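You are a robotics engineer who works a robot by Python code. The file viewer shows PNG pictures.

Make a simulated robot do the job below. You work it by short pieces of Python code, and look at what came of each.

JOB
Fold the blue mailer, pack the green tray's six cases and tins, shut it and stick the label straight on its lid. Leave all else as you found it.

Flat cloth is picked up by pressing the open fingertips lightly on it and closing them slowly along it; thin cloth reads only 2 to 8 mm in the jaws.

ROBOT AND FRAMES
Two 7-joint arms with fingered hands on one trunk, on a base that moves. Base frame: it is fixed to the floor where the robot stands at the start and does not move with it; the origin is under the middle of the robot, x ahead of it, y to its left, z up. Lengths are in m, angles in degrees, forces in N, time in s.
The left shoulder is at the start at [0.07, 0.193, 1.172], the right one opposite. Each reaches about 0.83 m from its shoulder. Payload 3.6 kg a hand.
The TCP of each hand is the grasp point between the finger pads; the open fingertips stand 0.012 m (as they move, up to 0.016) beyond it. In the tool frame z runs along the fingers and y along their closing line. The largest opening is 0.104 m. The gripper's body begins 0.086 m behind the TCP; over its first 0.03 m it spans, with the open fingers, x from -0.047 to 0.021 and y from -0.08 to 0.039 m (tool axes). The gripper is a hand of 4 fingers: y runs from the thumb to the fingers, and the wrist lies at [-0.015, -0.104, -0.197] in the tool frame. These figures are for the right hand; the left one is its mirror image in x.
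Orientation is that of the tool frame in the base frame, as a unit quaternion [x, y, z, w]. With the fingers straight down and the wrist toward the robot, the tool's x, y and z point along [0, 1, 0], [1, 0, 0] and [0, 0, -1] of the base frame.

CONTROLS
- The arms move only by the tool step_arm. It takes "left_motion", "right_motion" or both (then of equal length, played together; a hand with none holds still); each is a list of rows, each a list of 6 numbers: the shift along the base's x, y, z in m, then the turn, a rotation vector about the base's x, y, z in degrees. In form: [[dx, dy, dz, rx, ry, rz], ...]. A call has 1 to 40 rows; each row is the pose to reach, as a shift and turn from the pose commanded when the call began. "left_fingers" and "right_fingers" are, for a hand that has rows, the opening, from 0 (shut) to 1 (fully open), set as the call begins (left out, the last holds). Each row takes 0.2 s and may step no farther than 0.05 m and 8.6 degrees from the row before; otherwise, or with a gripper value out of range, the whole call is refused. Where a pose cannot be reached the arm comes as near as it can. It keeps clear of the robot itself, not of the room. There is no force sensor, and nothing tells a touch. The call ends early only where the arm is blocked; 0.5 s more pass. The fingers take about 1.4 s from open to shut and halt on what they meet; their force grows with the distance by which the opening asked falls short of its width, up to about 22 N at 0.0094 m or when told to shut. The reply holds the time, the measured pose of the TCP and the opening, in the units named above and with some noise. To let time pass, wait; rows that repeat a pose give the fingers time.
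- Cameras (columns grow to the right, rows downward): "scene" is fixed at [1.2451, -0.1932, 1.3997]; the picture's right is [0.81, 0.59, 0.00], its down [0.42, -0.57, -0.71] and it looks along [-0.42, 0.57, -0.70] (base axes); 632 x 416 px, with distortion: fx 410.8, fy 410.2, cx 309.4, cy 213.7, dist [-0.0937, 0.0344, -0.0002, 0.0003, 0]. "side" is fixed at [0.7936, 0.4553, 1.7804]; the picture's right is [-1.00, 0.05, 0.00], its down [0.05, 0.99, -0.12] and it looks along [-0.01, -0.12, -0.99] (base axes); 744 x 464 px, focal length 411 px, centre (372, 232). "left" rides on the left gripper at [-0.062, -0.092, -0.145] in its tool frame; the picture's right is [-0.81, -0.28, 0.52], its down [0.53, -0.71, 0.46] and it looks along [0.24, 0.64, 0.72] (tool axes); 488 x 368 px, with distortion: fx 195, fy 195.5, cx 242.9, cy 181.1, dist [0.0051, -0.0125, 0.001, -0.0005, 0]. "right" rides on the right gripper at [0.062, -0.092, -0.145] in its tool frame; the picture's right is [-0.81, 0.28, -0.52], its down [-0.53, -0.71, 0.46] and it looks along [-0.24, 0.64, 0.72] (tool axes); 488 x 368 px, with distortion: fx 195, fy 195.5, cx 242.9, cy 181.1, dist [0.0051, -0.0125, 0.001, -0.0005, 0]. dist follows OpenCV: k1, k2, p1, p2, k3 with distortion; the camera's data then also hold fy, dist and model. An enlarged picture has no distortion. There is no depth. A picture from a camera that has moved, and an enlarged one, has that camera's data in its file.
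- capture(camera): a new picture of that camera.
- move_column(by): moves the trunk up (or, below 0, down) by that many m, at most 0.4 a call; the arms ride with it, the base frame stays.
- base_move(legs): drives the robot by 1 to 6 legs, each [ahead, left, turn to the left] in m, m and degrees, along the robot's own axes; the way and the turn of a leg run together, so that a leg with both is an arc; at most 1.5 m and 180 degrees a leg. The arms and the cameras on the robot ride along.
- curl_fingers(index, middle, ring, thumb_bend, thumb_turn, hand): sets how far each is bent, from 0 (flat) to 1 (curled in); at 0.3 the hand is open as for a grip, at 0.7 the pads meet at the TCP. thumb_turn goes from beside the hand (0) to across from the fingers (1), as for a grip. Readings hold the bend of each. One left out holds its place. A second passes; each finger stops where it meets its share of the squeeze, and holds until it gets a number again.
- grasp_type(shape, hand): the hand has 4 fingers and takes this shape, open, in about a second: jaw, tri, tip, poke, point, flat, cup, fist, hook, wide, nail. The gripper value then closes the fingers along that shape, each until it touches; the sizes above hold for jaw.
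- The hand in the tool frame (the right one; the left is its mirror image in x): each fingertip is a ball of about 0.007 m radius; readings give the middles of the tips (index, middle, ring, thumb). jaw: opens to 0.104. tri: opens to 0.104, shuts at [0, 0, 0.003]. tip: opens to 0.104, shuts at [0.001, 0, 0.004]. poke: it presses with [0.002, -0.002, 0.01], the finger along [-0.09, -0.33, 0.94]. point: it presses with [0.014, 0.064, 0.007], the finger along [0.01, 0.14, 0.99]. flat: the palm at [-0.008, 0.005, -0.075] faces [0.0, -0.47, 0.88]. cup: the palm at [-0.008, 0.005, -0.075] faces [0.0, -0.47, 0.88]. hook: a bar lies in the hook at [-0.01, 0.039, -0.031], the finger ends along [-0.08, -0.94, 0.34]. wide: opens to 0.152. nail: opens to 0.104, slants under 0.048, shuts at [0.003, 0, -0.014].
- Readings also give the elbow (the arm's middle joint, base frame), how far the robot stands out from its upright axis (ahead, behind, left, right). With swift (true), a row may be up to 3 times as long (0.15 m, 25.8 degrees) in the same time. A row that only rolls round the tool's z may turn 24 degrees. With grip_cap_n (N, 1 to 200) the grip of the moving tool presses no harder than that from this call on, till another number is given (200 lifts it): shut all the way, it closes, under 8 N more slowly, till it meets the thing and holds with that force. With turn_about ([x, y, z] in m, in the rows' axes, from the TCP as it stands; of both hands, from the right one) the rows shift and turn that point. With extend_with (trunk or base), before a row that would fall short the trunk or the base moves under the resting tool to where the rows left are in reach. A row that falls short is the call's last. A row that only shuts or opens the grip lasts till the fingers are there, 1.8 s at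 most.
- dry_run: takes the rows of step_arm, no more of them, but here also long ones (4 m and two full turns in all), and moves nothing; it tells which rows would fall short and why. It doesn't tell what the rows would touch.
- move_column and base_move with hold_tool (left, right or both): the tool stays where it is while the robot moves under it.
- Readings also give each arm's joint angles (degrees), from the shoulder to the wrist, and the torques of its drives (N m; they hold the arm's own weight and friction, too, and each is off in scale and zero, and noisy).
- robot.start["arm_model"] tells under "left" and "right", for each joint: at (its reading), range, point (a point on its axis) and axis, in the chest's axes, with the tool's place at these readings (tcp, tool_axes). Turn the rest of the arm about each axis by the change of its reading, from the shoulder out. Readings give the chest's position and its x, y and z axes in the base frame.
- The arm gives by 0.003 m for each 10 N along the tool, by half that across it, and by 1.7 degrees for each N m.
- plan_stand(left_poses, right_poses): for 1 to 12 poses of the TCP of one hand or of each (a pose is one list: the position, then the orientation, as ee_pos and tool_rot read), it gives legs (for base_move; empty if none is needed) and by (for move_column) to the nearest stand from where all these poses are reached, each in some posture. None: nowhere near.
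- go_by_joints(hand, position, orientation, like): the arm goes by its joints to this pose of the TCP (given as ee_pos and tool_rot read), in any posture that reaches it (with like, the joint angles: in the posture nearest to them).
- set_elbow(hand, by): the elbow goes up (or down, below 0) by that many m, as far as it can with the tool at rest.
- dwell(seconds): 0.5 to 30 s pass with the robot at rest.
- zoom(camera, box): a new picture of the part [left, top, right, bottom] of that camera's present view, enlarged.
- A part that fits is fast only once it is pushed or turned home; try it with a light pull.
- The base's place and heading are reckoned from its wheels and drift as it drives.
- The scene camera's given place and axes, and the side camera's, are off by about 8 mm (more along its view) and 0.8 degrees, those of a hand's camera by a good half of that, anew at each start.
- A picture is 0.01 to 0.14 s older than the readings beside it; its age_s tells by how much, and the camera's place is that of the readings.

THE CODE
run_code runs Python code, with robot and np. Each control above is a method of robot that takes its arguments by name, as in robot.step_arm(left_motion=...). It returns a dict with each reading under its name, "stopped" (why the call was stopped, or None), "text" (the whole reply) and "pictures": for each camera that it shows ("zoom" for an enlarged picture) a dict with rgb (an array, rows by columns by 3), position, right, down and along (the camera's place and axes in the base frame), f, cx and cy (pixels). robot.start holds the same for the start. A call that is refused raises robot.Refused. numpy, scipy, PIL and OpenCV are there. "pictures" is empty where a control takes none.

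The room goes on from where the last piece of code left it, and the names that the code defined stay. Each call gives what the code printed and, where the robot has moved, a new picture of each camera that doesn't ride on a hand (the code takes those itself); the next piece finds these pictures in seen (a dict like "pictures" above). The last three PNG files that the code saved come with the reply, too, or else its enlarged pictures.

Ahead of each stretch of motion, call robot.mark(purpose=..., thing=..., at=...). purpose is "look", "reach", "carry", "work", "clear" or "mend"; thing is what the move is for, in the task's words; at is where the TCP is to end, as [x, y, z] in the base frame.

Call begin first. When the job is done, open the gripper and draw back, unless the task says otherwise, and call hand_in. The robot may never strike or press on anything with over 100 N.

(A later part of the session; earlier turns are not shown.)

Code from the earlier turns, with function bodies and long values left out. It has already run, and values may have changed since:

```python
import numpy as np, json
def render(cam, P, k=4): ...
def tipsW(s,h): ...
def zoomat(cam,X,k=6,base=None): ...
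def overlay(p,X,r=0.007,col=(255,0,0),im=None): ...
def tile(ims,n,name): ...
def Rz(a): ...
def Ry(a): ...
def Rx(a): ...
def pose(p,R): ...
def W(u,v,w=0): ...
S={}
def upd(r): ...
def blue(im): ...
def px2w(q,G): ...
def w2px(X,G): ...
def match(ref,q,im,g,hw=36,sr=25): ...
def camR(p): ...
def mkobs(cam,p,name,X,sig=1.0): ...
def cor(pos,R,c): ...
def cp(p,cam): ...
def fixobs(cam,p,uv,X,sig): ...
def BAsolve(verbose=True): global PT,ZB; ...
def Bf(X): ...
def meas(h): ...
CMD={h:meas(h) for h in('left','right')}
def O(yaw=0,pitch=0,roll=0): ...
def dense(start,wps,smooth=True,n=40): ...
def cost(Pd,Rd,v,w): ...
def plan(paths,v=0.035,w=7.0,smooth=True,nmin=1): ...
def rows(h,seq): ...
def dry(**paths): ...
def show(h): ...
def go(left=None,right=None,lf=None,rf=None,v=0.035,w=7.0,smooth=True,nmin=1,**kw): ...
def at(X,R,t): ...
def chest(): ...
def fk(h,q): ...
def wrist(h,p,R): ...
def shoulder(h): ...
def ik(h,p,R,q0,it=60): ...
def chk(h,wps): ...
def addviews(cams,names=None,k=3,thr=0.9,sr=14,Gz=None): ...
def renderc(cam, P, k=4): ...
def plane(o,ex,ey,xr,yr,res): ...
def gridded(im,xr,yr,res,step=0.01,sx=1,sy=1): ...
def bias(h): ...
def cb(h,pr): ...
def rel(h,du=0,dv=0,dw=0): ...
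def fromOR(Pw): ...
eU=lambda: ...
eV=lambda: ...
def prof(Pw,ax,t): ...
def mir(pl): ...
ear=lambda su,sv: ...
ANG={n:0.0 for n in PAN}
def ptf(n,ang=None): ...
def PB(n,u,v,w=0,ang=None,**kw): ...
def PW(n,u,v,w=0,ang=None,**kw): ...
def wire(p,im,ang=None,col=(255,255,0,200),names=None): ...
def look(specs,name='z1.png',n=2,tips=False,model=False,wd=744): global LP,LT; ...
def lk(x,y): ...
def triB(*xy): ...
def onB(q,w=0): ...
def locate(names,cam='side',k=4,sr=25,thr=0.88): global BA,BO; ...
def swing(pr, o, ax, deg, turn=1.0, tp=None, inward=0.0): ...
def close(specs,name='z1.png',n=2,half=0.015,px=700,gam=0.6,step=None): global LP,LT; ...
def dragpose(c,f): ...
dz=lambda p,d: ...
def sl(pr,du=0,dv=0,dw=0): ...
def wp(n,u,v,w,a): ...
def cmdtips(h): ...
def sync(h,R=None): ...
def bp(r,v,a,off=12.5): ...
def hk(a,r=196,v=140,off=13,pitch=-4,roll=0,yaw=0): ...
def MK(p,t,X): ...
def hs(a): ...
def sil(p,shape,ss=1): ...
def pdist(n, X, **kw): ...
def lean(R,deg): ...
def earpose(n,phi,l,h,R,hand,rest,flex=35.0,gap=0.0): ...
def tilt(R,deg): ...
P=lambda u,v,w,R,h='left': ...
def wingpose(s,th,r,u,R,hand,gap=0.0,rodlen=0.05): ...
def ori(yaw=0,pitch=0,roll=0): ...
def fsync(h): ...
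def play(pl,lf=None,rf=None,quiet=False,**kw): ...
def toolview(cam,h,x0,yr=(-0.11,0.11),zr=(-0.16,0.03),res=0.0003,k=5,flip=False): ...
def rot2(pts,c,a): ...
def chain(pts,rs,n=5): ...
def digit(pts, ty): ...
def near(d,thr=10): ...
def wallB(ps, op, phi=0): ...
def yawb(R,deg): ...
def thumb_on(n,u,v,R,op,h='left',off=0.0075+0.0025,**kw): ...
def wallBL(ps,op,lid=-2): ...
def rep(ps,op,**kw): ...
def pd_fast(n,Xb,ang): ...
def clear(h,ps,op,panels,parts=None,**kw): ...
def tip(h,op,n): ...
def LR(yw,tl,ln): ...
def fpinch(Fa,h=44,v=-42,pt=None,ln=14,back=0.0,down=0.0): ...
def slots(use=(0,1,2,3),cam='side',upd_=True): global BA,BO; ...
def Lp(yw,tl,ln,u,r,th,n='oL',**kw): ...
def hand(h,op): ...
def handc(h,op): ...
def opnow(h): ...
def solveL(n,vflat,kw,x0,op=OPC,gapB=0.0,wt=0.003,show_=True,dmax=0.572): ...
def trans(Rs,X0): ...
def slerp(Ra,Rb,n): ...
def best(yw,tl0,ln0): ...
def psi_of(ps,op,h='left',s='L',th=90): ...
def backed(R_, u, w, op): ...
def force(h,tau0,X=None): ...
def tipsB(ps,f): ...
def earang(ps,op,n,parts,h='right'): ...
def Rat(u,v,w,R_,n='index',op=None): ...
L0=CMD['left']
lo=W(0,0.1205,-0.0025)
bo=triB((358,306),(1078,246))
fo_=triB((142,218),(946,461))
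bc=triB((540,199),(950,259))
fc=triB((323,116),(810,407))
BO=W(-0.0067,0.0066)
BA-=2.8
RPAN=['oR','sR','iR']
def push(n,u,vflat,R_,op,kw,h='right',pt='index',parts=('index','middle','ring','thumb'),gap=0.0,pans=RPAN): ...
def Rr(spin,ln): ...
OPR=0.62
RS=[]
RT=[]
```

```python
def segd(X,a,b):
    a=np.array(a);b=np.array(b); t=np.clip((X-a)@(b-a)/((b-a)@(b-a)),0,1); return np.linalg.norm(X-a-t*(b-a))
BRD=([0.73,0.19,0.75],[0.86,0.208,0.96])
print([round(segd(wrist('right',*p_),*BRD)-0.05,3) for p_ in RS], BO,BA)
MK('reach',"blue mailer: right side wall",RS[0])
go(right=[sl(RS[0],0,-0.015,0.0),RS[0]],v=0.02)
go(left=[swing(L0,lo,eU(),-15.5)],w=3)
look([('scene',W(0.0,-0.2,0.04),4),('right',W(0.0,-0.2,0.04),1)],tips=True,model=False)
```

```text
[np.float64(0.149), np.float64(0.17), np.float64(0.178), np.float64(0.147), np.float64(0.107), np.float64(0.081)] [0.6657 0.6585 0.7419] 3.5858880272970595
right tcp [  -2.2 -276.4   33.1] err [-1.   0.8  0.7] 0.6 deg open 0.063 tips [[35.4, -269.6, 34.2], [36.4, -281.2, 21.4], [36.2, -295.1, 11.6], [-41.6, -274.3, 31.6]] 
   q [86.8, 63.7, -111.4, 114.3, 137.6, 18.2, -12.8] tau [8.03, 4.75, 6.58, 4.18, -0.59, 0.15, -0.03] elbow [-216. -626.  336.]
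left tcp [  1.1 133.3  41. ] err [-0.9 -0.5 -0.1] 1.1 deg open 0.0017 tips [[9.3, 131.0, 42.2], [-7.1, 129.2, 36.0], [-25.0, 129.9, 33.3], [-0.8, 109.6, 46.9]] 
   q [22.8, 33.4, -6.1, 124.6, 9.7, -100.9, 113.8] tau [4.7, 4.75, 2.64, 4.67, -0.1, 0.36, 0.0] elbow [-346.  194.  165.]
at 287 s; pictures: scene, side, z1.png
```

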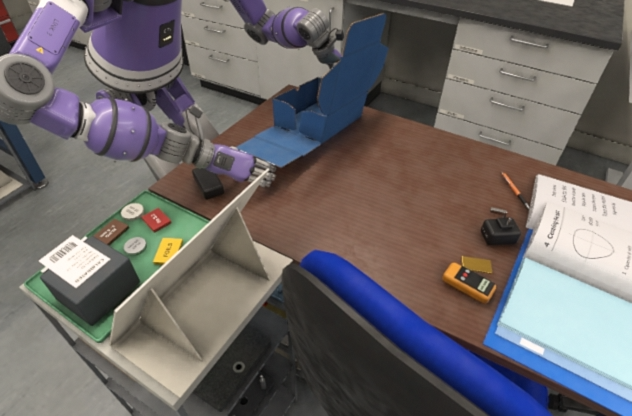

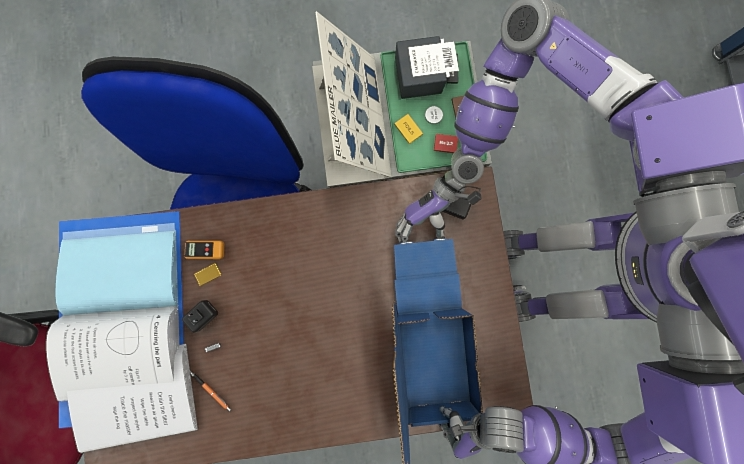

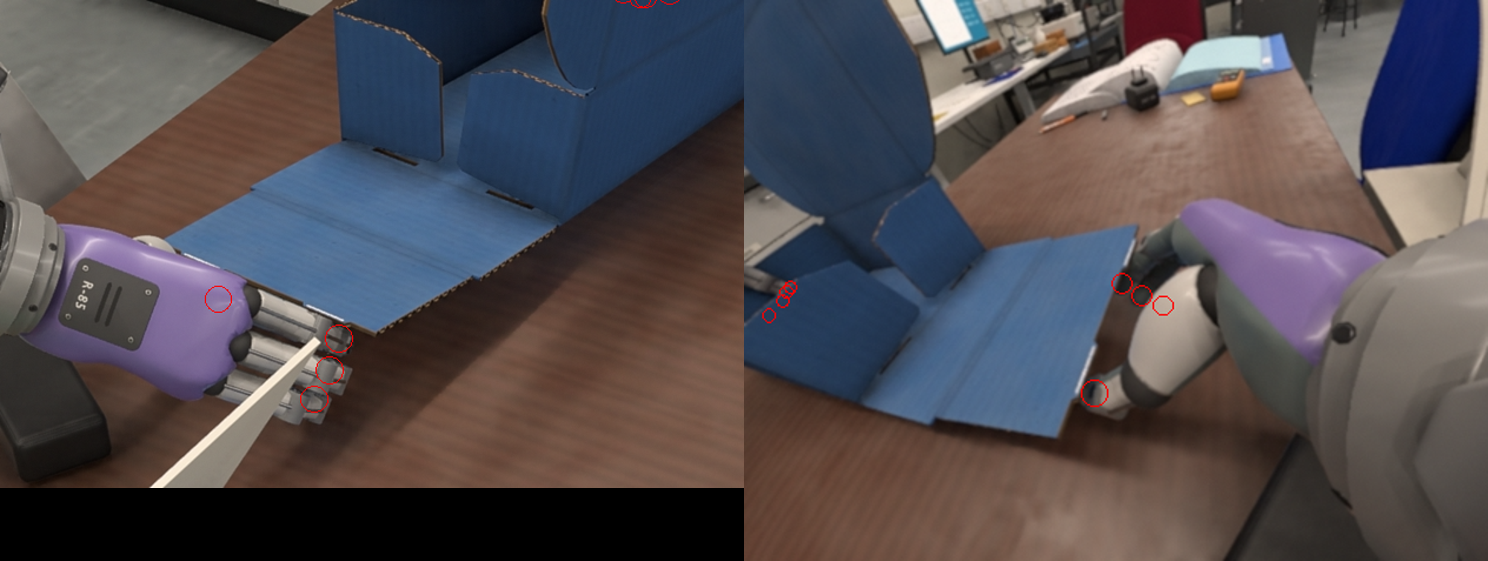

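```python
AL=(W(-0.003,0.022,0.002),O(-10,1.3))
p,Rn=CMD['left']
pthL=[(p-Rn[:,2]*0.035,Rn),(W(-0.012,0.135,0.105),tilt(O(62,-14),14)),(W(-0.01,0.075,0.108),tilt(O(25,-5),6)),(W(-0.004,0.03,0.075),O(-6,0)),(W(-0.003,0.022,0.035),AL[1])]
chk('left',pthL+[AL])
pl=plan({'left':pthL},v=0.03,w=8); t=robot.dry_run(left_motion=rows('left',pl['left']))['text']; print(len(pl['left']),t[:60])
if t.startswith('every'):
    MK('reach',"blue mailer: hold the base down",AL)
    play({'left':[CMD['left']]*2,'right':[rel('right',0,0.005,0),rel('right',0,0.010,0)]},quiet=True)
    play({'left':[CMD['left']]},lf=0.5,quiet=True)
    play({'left':pl['left'][:8]},quiet=True)
    play({'left':pl['left'][8:]},lf=0.85)
    look([('scene',W(0.0,-0.1,0.04),3),('right',W(0.0,-0.2,0.04),1),('side',W(0.0,0.1,0.04),6),('left',W(0,0.1,0.03),1)],tips=True,model=False)
```

```text
left [ -9. 145.  72.] d 0.311 q [  22.   36.   -2.  129.   14. -105.  112.] e 0.0000 elbow [-346.  208.  175.] wrist [-94. 107. 276.]
left [-12. 135. 105.] d 0.287 q [  26.   47.   -9.  135.   19. -104.   94.] e 0.0000 elbow [-327.  252.  215.] wrist [-101.   95.  306.]
left [-10.  75. 108.] d 0.268 q [ 34.  52. -26. 139.  16. -95.  72.] e 0.0001 elbow [-300.  264.  233.] wrist [-116.   52.  303.]
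left [-4. 30. 75.] d 0.293 q [ 37.  56. -34. 133.  23. -74.  49.] e 0.0000 elbow [-295.  273.  247.] wrist [-106.   56.  272.]
left [-3. 22. 35.] d 0.317 q [ 34.  54. -37. 128.  18. -65.  46.] e 0.0000 elbow [-305.  267.  236.] wrist [-107.   56.  230.]
left [-3. 22.  2.] d 0.338 q [ 32.  52. -38. 123.  15. -60.  46.] e 0.0000 elbow [-312.  259.  225.] wrist [-107.   56.  197.]
15 every row is in reach
left fingertips at the last pose, as n
left tcp [-2.9 22.6 37.2] err [0.1 0.6 2.2] 0.5 deg open 0.0884 tips [[46.3, 8.1, 34.5], [49.5, 24.3, 34.3], [51.5, 41.5, 37.5], [-53.8, 31.7, 32.5]] 
   q [32.7, 54.0, -35.1, 128.9, 18.7, -64.9, 46.3] tau [5.66, 6.81, 5.17, 5.58, -0.49, 0.6, 0.09] elbow [-309.  269.  234.]
at 293 s; pictures: scene, side, z1.png
```

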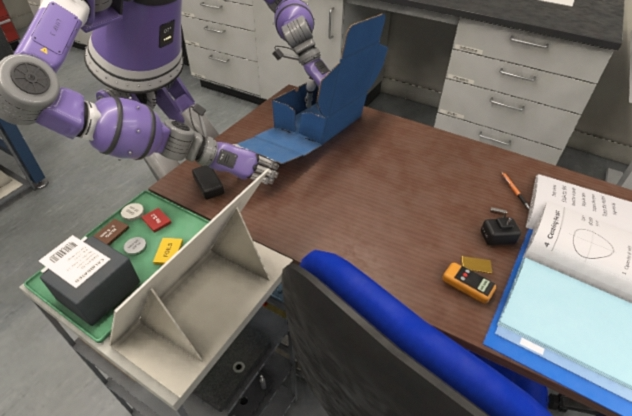

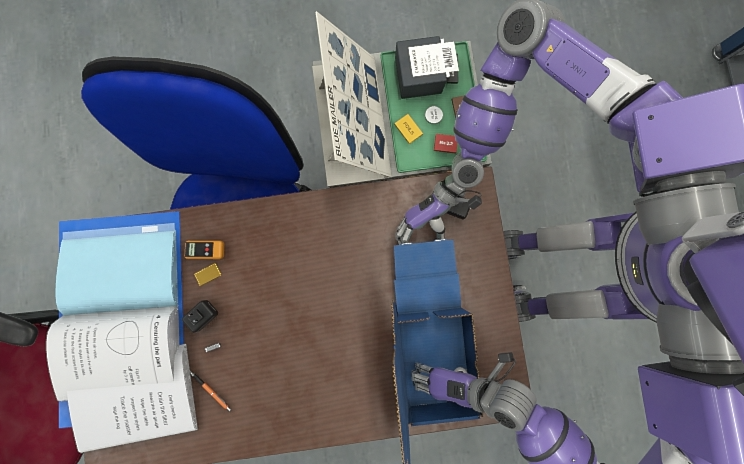

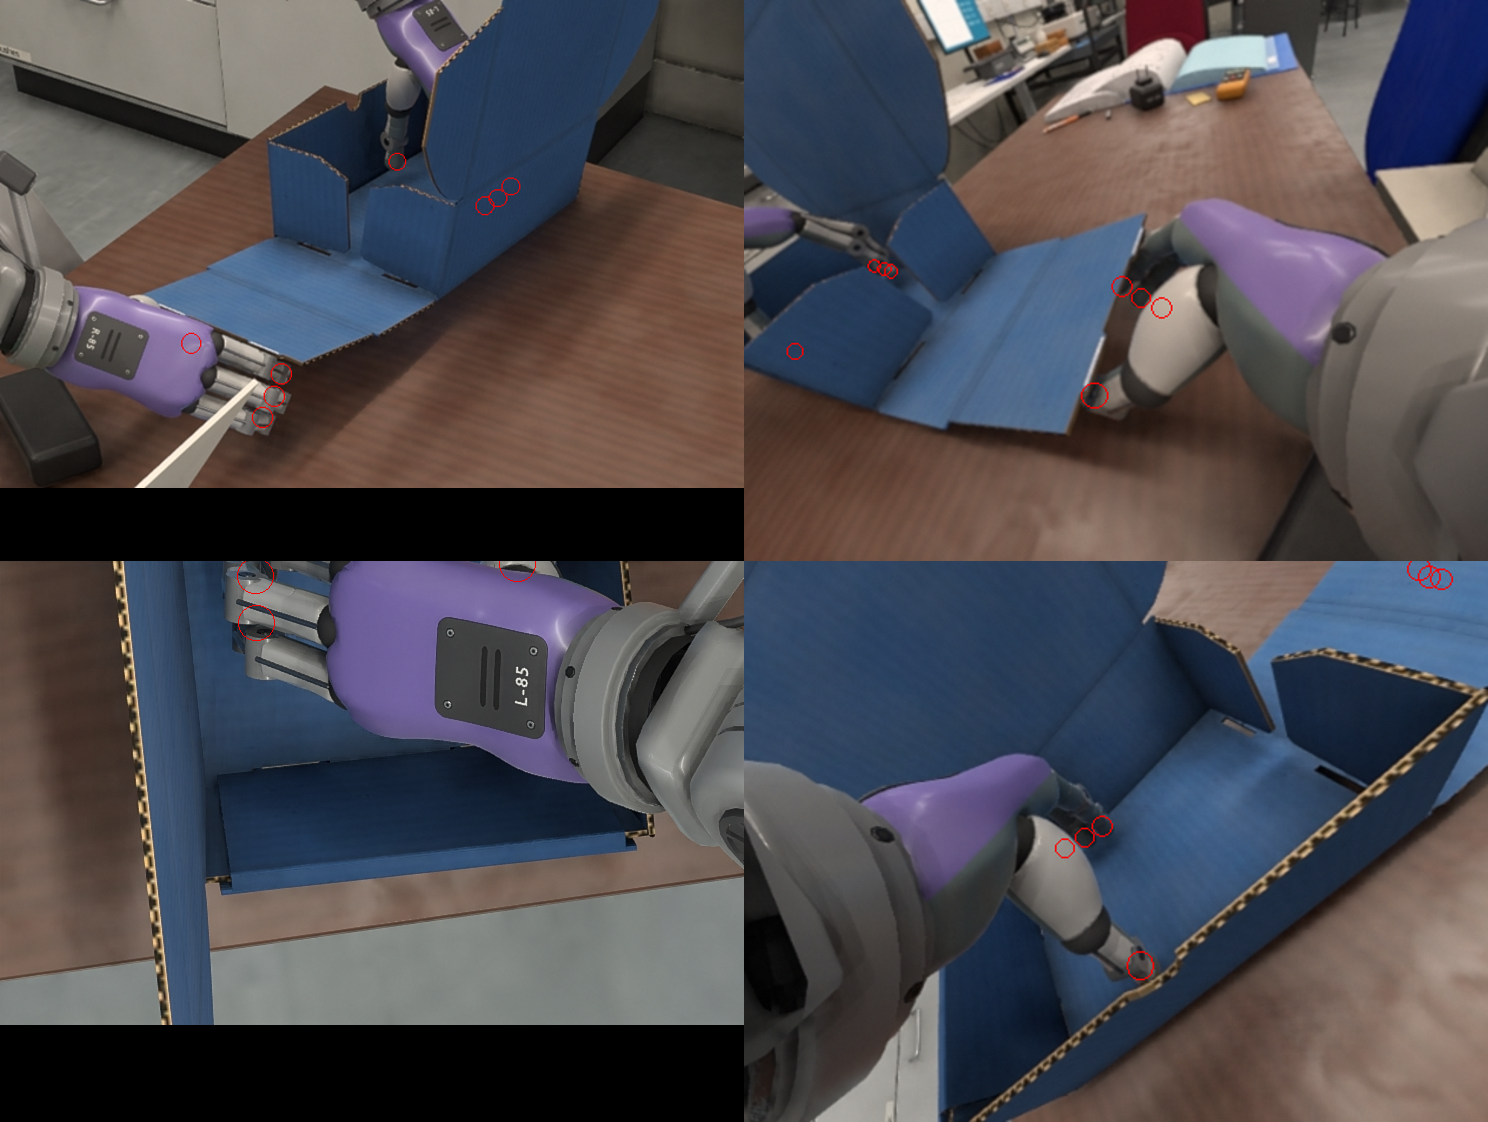

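```python
print(BO,BA,ANG)
show('left');show('right')
```

```text
[0.6657 0.6585 0.7419] 3.5858880272970595 {'base': 0.0, 'F': 86, 'B': 86, 'lid': -2, 'T': 0.0, 'eFL': 90, 'eBL': 90, 'dL': 0, 'oL': 90, 'sL': 90, 'iL': 90, 'eFR': 94, 'eBR': 94, 'dR': 0.0, 'oR': 0.0, 'sR': 0.0, 'iR': 0.0}
left tcp [-2.9 22.6 37.2] err [0.1 0.6 2.2] 0.5 deg open 0.0884 tips [[46.3, 8.1, 34.5], [49.5, 24.3, 34.3], [51.5, 41.5, 37.5], [-53.8, 31.7, 32.5]] 
   q [32.7, 54.0, -35.1, 128.9, 18.7, -64.9, 46.3] tau [5.66, 6.81, 5.17, 5.58, -0.49, 0.6, 0.09] elbow [-309.  269.  234.]
right tcp [  -2.6 -265.9   32.7] err [-1.3  1.2  0.3] 0.6 deg open 0.0625 tips [[35.5, -259.3, 33.4], [36.1, -270.8, 21.0], [35.9, -284.7, 11.2], [-42.0, -263.9, 31.2]] 
   q [88.1, 62.3, -112.8, 114.8, 140.0, 19.9, -14.4] tau [7.4, 3.67, 6.65, 4.19, -0.66, 0.16, -0.02] elbow [-208. -623.  336.]
at 293 s; pictures: none, as the robot has not moved
```

```python
for nm,L in (('RS',RS),('RT',RT)):
    print(nm)
    for p in L: print((Bf(p[0])*1000).round(1), (Rz(-BA)@p[1]).round(2).T.tolist())
print(OPR, Bf(AL[0]))
look([('side',W(0,-0.05,0.03),2),('scene',W(0,-0.05,0.03),2)],tips=True)
```

```text
RS
[  -1.2 -277.1   32.4] [[0.0, 0.67, 0.74], [1.0, 0.0, 0.0], [0.0, 0.74, -0.67]]
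[  -1.2 -262.4   68.9] [[0.0, 0.67, 0.74], [1.0, 0.0, 0.0], [0.0, 0.74, -0.67]]
[  -3.6 -242.    95.6] [[-0.17, 0.66, 0.73], [0.98, 0.12, 0.13], [0.0, 0.74, -0.67]]
[  -2.7 -221.8  106.1] [[-0.57, 0.55, 0.61], [0.82, 0.38, 0.43], [0.0, 0.74, -0.67]]
[   3.9 -193.2  112. ] [[-0.88, 0.32, 0.34], [0.47, 0.6, 0.65], [-0.0, 0.73, -0.68]]
[  15.6 -163.2  116.7] [[-1.0, 0.02, 0.03], [0.03, 0.69, 0.72], [-0.0, 0.72, -0.69]]
RT
[  16.  -149.8  119.4] [[-1.0, -0.0, -0.0], [-0.0, 0.69, 0.72], [-0.0, 0.72, -0.69]]
[  16.  -128.   115.9] [[-1.0, -0.0, -0.0], [-0.0, 0.71, 0.71], [0.0, 0.71, -0.71]]
[  16.  -109.7  105.5] [[-1.0, -0.0, -0.0], [-0.0, 0.74, 0.67], [0.0, 0.67, -0.74]]
[ 16.  -97.5  89.7] [[-1.0, -0.0, -0.0], [-0.0, 0.79, 0.62], [0.0, 0.62, -0.79]]
[ 16.  -94.5  74.8] [[-1.0, -0.0, -0.0], [-0.0, 0.84, 0.54], [-0.0, 0.54, -0.84]]
0.62 [-0.003  0.022  0.002]
at 293 s; pictures: z1.png
```

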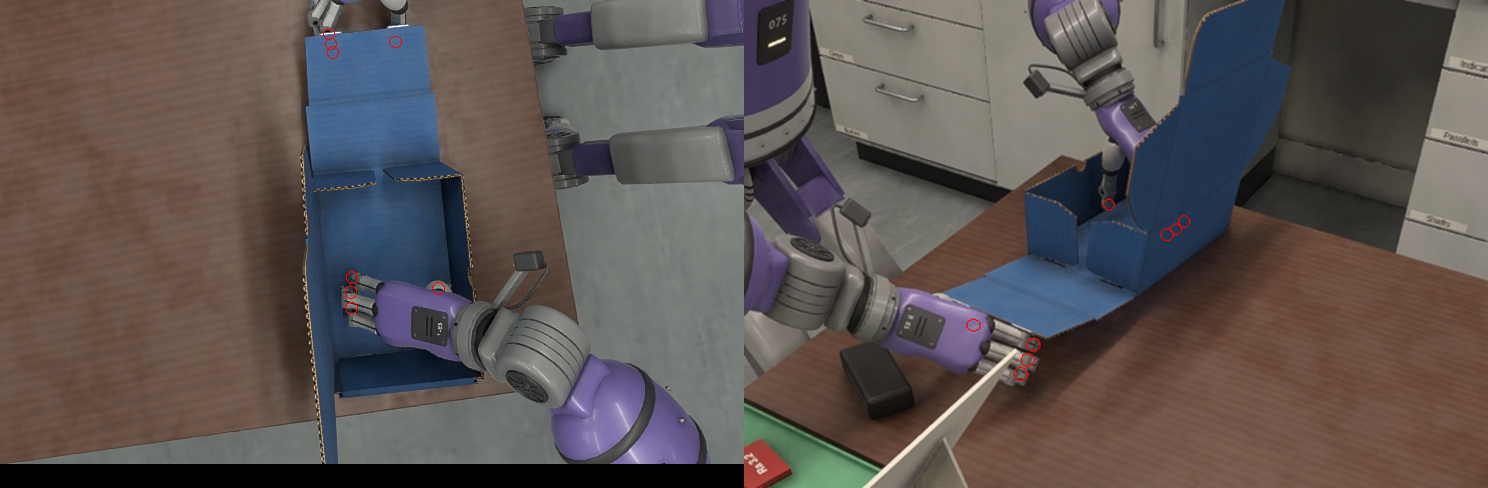

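```python
tauL0=list(S['left_joint torques'])
MK('work','blue mailer: hold the base down',AL)
go(left=[AL],v=0.012)
print(force('left',tauL0)); show('right')
look([('side',W(0,-0.05,0.03),2),('scene',W(0,-0.05,0.03),2),('side',W(0,-0.12,0.03),4),('scene',W(0,-0.15,0.03),4)],tips=True)
```

```text
left tcp [-2.8 23.6 10.6] err [0.2 1.6 8.6] 0.6 deg open 0.0878 tips [[46.5, 9.2, 7.6], [49.7, 26.6, 8.3], [51.6, 42.6, 10.6], [-55.7, 33.6, 6.0]] 
   q [31.5, 51.9, -36.3, 124.3, 16.4, -61.2, 45.5] tau [0.79, 6.28, -0.07, 0.81, 0.36, -1.05, -0.2] elbow [-313.  263.  226.]
[  0.2   0.1 -17. ]
right tcp [  -3.1 -266.2   32.4] err [-1.9  0.9 -0. ] 0.6 deg open 0.0626 tips [[34.8, -260.1, 33.6], [35.6, -271.0, 20.7], [35.4, -284.9, 10.9], [-42.5, -264.1, 30.9]] 
   q [88.0, 62.2, -112.7, 114.7, 140.0, 19.9, -14.3] tau [7.9, 3.04, 6.9, 4.5, -0.58, 0.12, -0.04] elbow [-208. -621.  336.]
at 294 s; pictures: scene, side, z1.png
```

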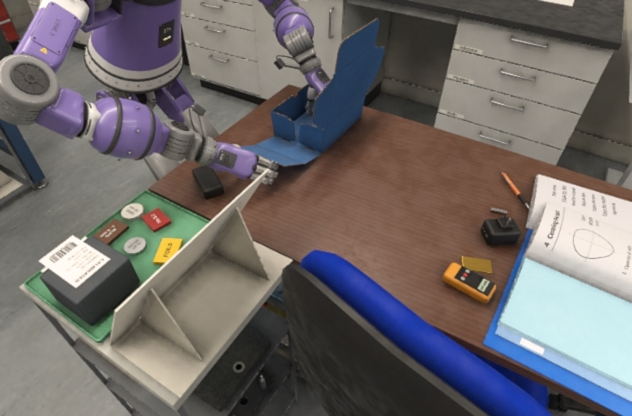

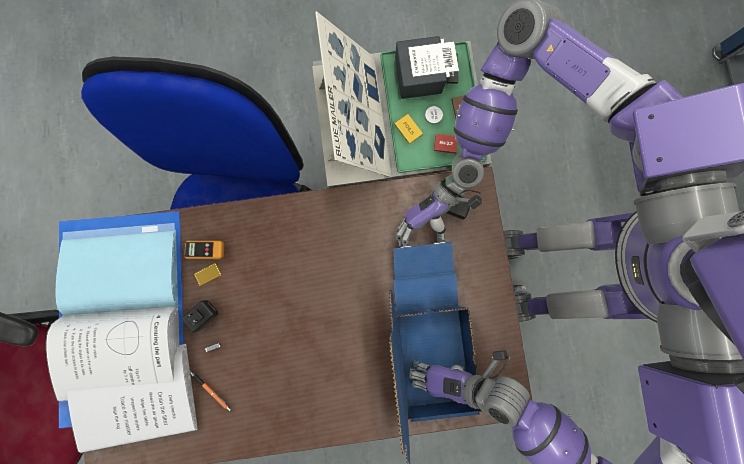

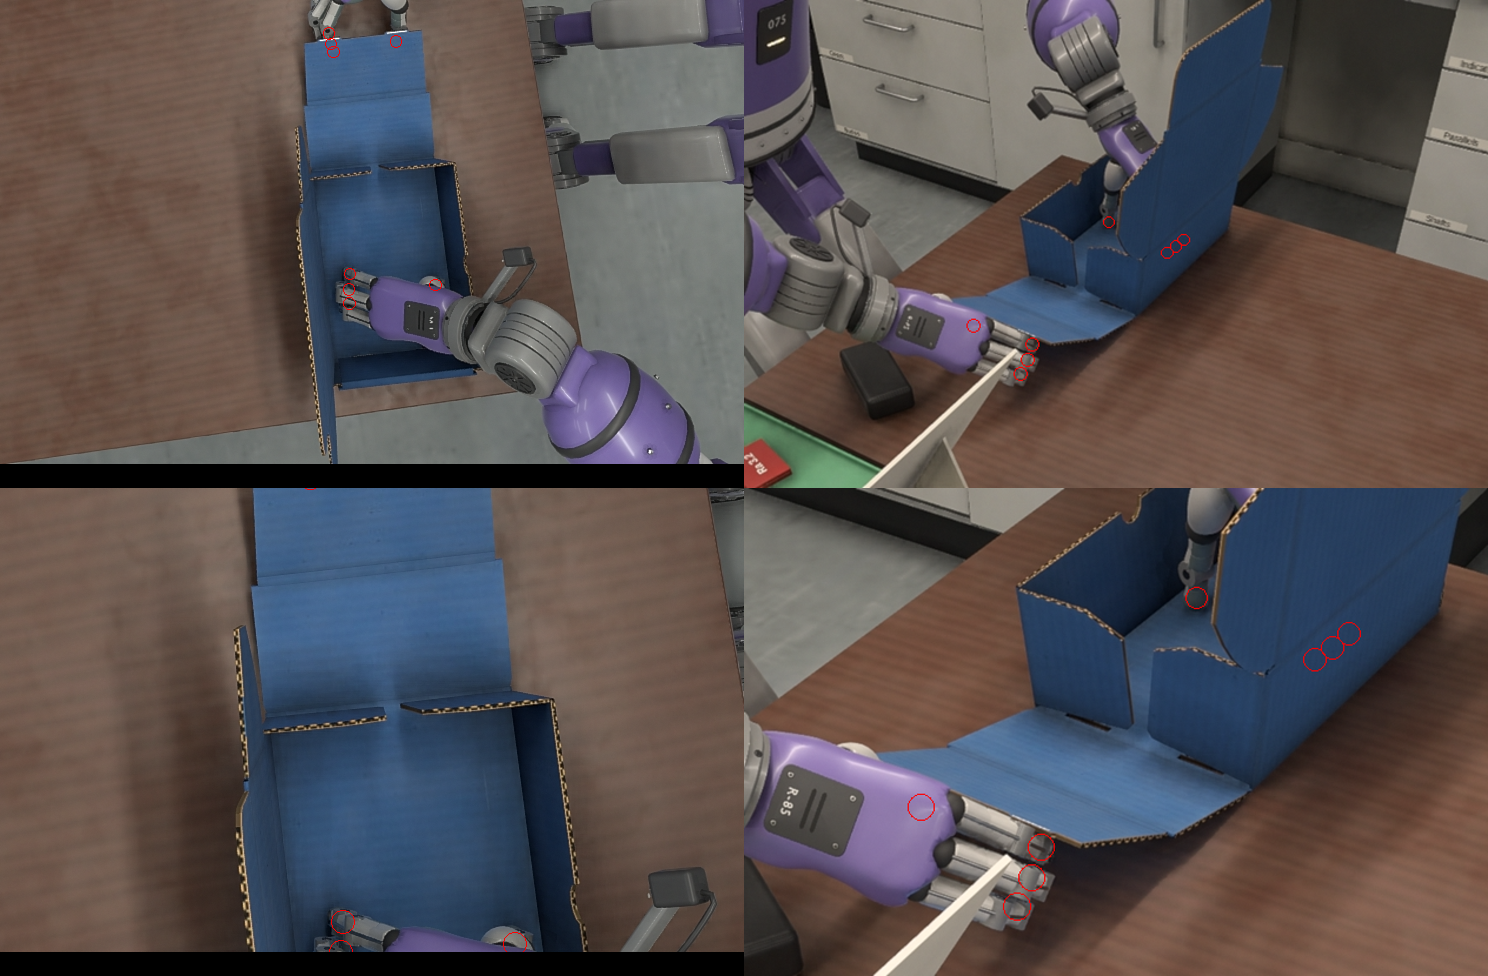

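```python
slots(use=(2,3),cam='scene',upd_=False)
ANG.update(oR=6,sR=7,iR=8)
look([('side',W(0,-0.16,0.03),4),('scene',W(0,-0.14,0.03),5),('side',W(0,0.1,0.03),4),('scene',W(0.03,0.04,0.03),4)],model=True)
```

```text
2 slots: shift [ 0.9 -0.3] turn -0.41 res 1.5
at 294 s; pictures: z1.png
```

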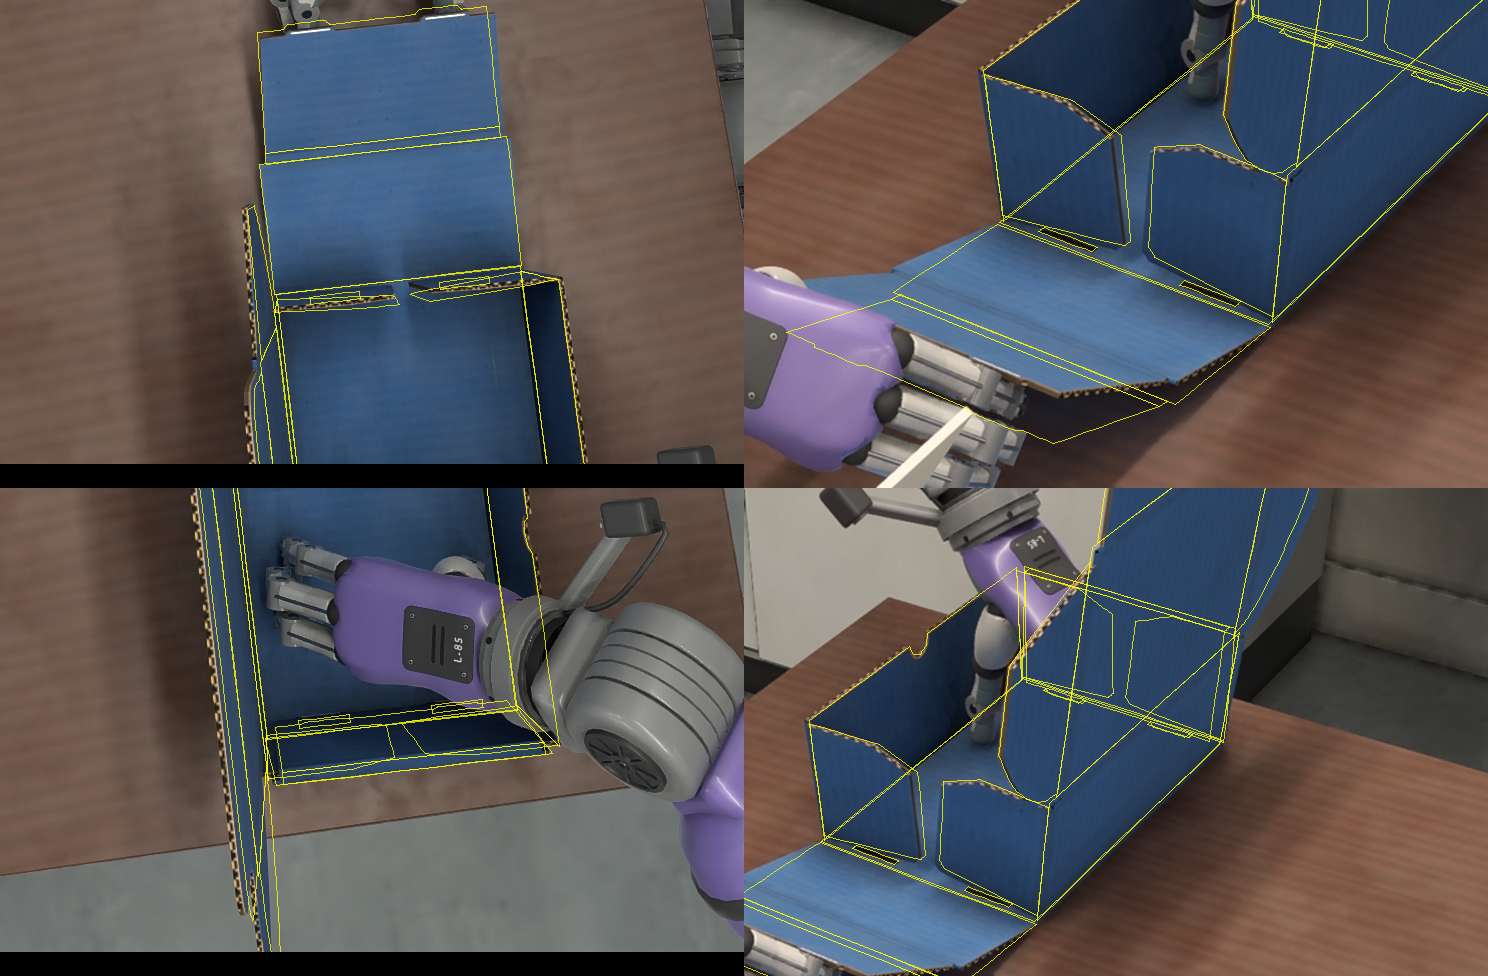

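```python
tauR0=list(S['right_joint torques'])
MK('work','blue mailer: raise the right side wall',RS[-1])
go(right=RS[1:],v=0.02,w=6)
print(force('left',tauL0))
ANG.update(oR=85,sR=3,iR=3)
look([('side',W(0,-0.11,0.08),4),('scene',W(0,-0.11,0.08),4)],model=True,tips=True)
```

```text
right tcp [  14.9 -162.4  117.3] err [-0.7  0.8  0.6] 0.2 deg open 0.0621 tips [[10.8, -132.7, 142.9], [28.0, -132.8, 142.0], [44.6, -136.0, 144.0], [13.5, -187.8, 87.1]] 
   q [105.2, 42.6, -120.5, 93.7, 26.0, 41.1, 38.7] tau [12.3, 0.6, 7.69, 2.91, 0.28, 0.83, 0.05] elbow [-112. -550.  359.]
[  3.7   0.1 -18.6]
at 299 s; pictures: scene, side, z1.png
```

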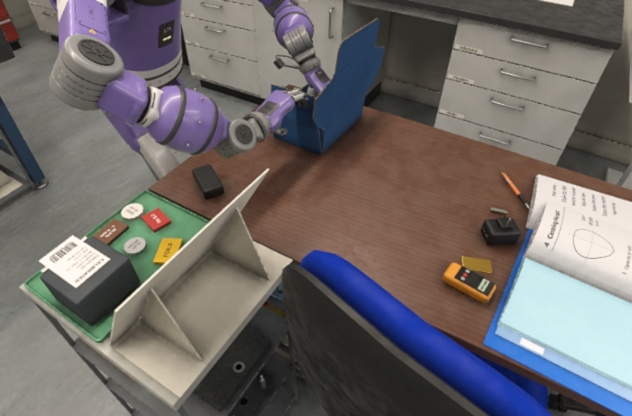

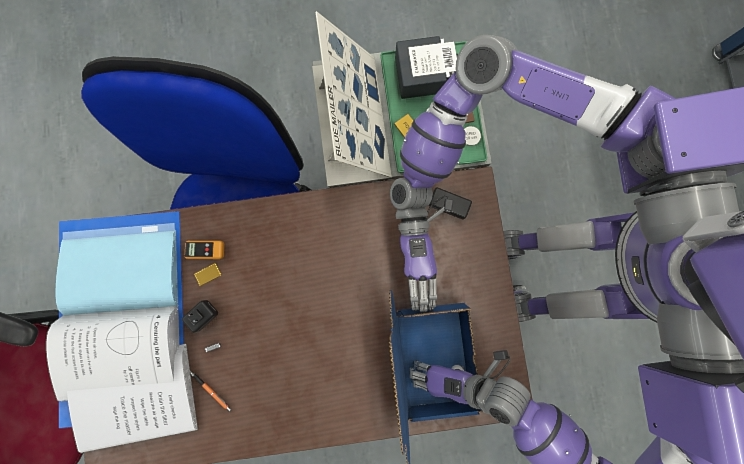

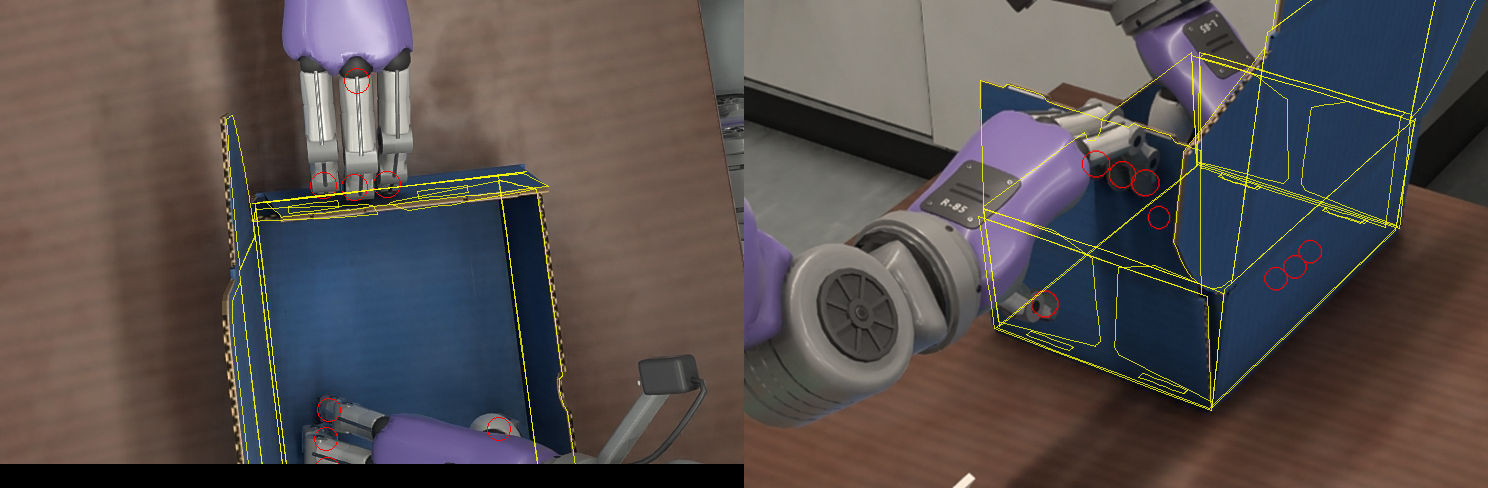

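```python
MK('work','blue mailer: roll the right inner wall',RT[-1])
go(right=RT,v=0.015,w=5)
print(force('left',tauL0),force('right',tauR0))
ANG.update(oR=90,sR=46,iR=46)
look([('side',W(0,-0.09,0.08),4),('scene',W(0,-0.09,0.06),4),('left',W(0,-0.09,0.06),1),('right',W(0,-0.09,0.06),1)],model=False,tips=True)
```

```text
right tcp [ 16.4 -94.3  76.9] err [0.4 0.2 2.1] 0.2 deg open 0.0645 tips [[10.9, -60.0, 94.4], [28.1, -58.5, 95.2], [44.6, -61.6, 97.6], [16.7, -126.1, 52.2]] 
   q [108.4, 28.7, -123.9, 92.0, 27.4, 24.5, 40.6] tau [12.43, -0.68, 6.77, 2.36, -0.02, 0.53, 0.06] elbow [ -72. -488.  365.]
[  0.8  -0.  -16.6] [4.1 6.2 1.5]
at 301 s; pictures: scene, side, z1.png
```

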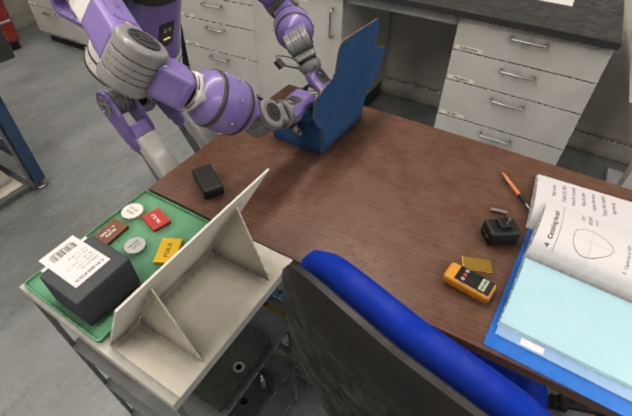

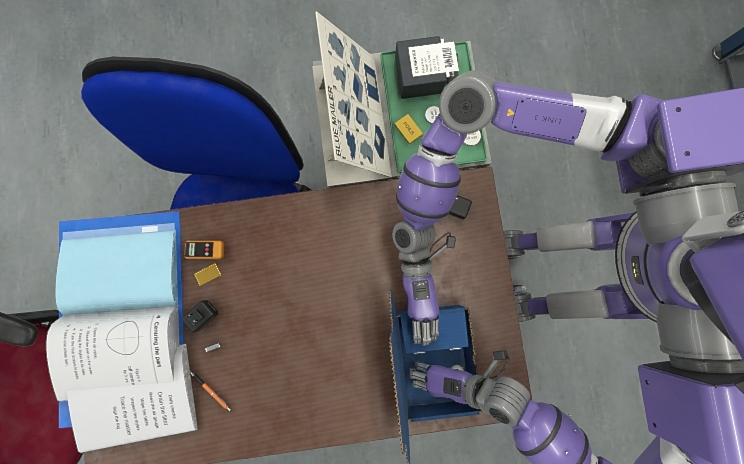

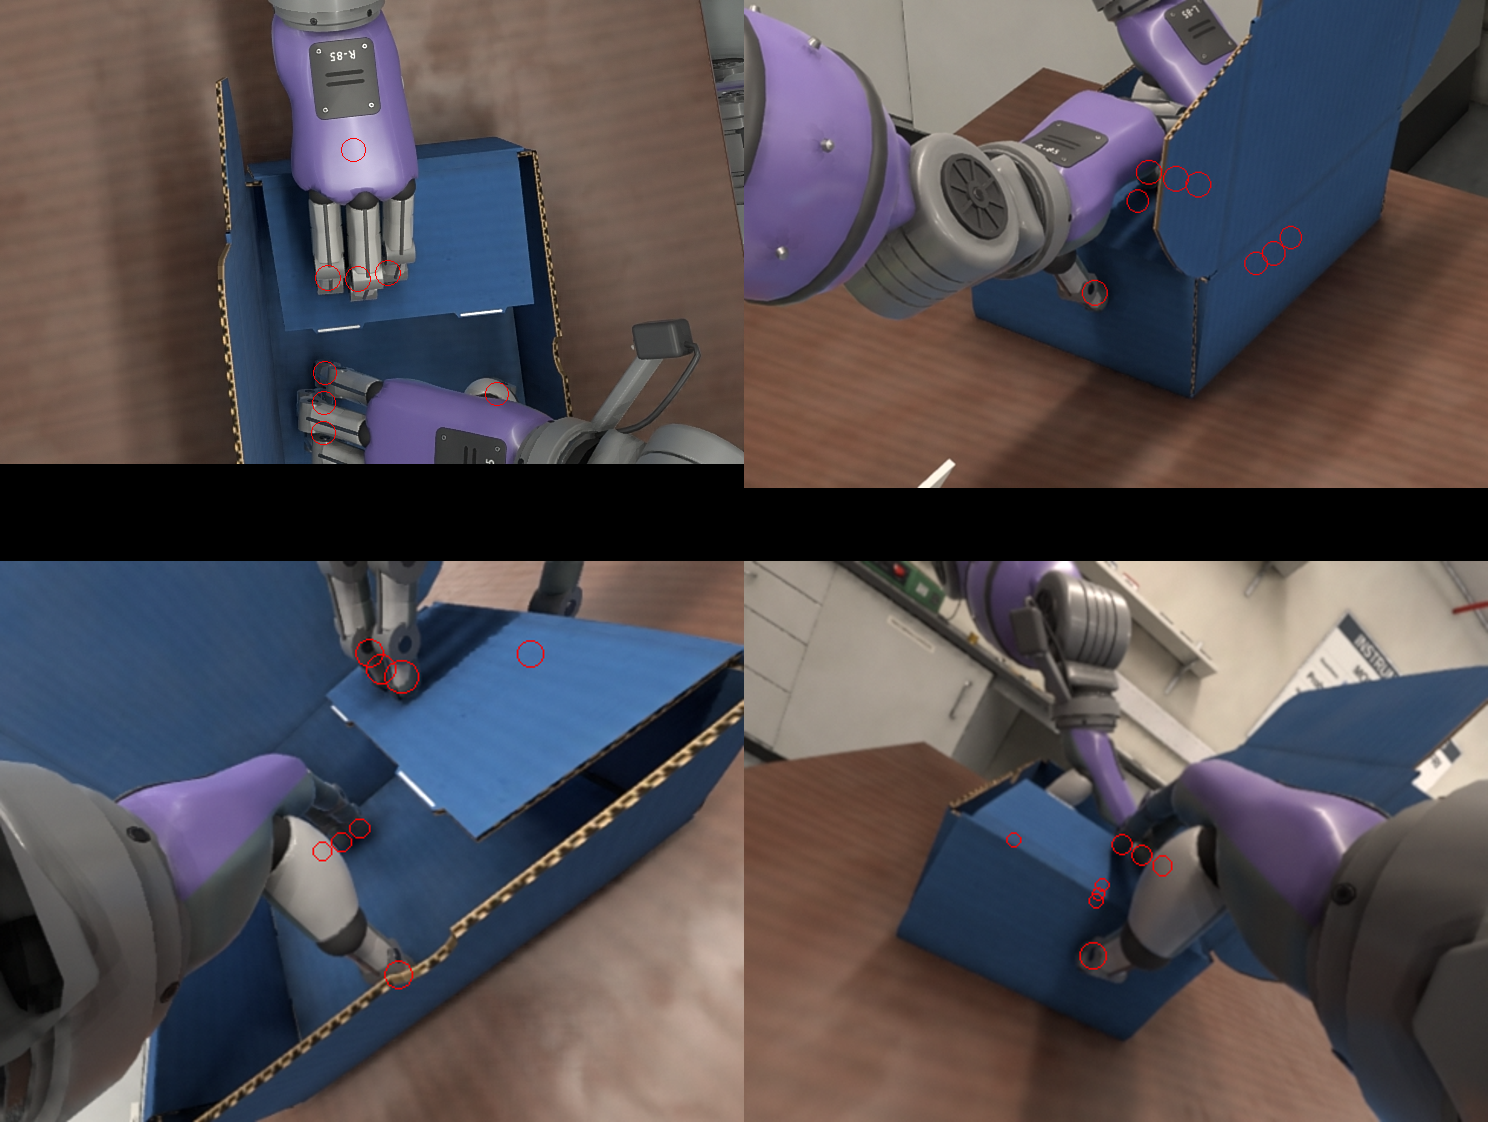

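```python
def Rz90(ln): return lean(O(90,0),ln)
print((Rz(-BA)@Rz90(57)).round(2).T)
steps=[]
for ln,op,wt in ((40,0.56,0.050),(24,0.47,0.047),(12,0.34,0.044),(4,0.2,0.042)):
    ps=at(W(0.016,-0.1268,wt),Rz90(ln),tip('right',op,'thumb'))
    f=Bf(ps[0]+ps[1]@tip('right',op,'index'))*1000
    d=f[1:]-np.array([-113,82]); r=np.linalg.norm(d); psi=90-np.degrees(np.arctan2(d[1],d[0]))+np.degrees(np.arcsin(8.3/r))
    print(ln,op,(Bf(ps[0])*1000).round(1),f.round(1),'r %.1f psi %.1f'%(r,psi)); steps.append((ps,op))
fin=(W(0.016,-0.1148,0.045),Rz90(0))
chk('right',[s[0] for s in steps]+[fin])
```

```text
[[-1.   -0.   -0.  ]
 [-0.    0.54  0.84]
 [-0.    0.84 -0.54]]
40 0.56 [  16.  -102.    77.4] [ 10.  -69.9  95.3] r 45.1 psi 83.4
24 0.47 [ 16.  -99.8  64.8] [ 10.  -68.2  71.2] r 46.1 psi 114.0
12 0.34 [  16.  -103.3   54.5] [ 10.  -77.7  52.8] r 45.8 psi 140.0
4 0.2 [  16.  -109.3   48.1] [ 10.  -91.5  43.2] r 44.4 psi 161.8
right [  16. -102.   77.] d 0.470 q [ 103.   31. -120.   89.   27.   32.   37.] e 0.0000 elbow [ -86. -502.  342.] wrist [  31. -308.  161.]
right [  16. -100.   65.] d 0.453 q [ 115.   25. -130.   94.   26.   18.   46.] e 0.0000 elbow [ -61. -473.  393.] wrist [  31. -275.  202.]
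right [  16. -103.   54.] d 0.448 q [ 123.   16. -138.   95.   27.   12.   55.] e 0.0000 elbow [ -46. -430.  436.] wrist [  31. -246.  226.]
right [  16. -109.   48.] d 0.448 q [ 129.    9. -145.   95.   29.   10.   60.] e 0.0001 elbow [ -42. -391.  465.] wrist [  31. -227.  237.]
right [  16. -115.   45.] d 0.449 q [ 130.    6. -146.   95.   16.    9.   76.] e 0.0000 elbow [ -42. -380.  472.] wrist [  31. -219.  242.]
at 301 s; pictures: none, as the robot has not moved
```

```python
MK('work','blue mailer: roll the right inner wall into its slots',fin)
for ln,op,wt in ((19,0.48,0.047),(9,0.30,0.044)):
    ps=at(W(0.016,-0.1268,wt),Rz90(ln),tip('right',op,'thumb'))
    go(right=[ps],rf=op,v=0.012,w=4)
look([('side',W(0,-0.09,0.05),4),('scene',W(0,-0.09,0.06),4),('left',W(0,-0.09,0.06),1),('right',W(0,-0.09,0.06),1)],model=False,tips=True)
```

```text
right tcp [ 15.4 -97.   64.7] err [-0.6  0.8  2.1] 0.4 deg open 0.0495 tips [[9.1, -66.4, 71.4], [26.9, -64.0, 72.8], [42.5, -71.3, 73.4], [15.4, -126.7, 51.9]] 
   q [118.5, 21.8, -132.9, 95.5, 27.6, 14.4, 48.8] tau [13.68, -0.64, 6.17, 1.78, -0.17, 0.28, 0.03] elbow [ -51. -457.  411.]
right tcp [  15.  -103.    53.6] err [-1.   1.8  0.8] 0.2 deg open 0.038 tips [[9.0, -78.7, 53.2], [26.2, -77.2, 54.5], [42.2, -79.4, 56.9], [14.8, -126.9, 46.8]] 
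   q [125.7, 13.5, -140.8, 95.9, 29.5, 10.4, 55.5] tau [14.36, 0.04, 4.98, 0.74, -0.11, -0.03, -0.01] elbow [ -43. -415.  449.]
at 304 s; pictures: scene, side, z1.png
```

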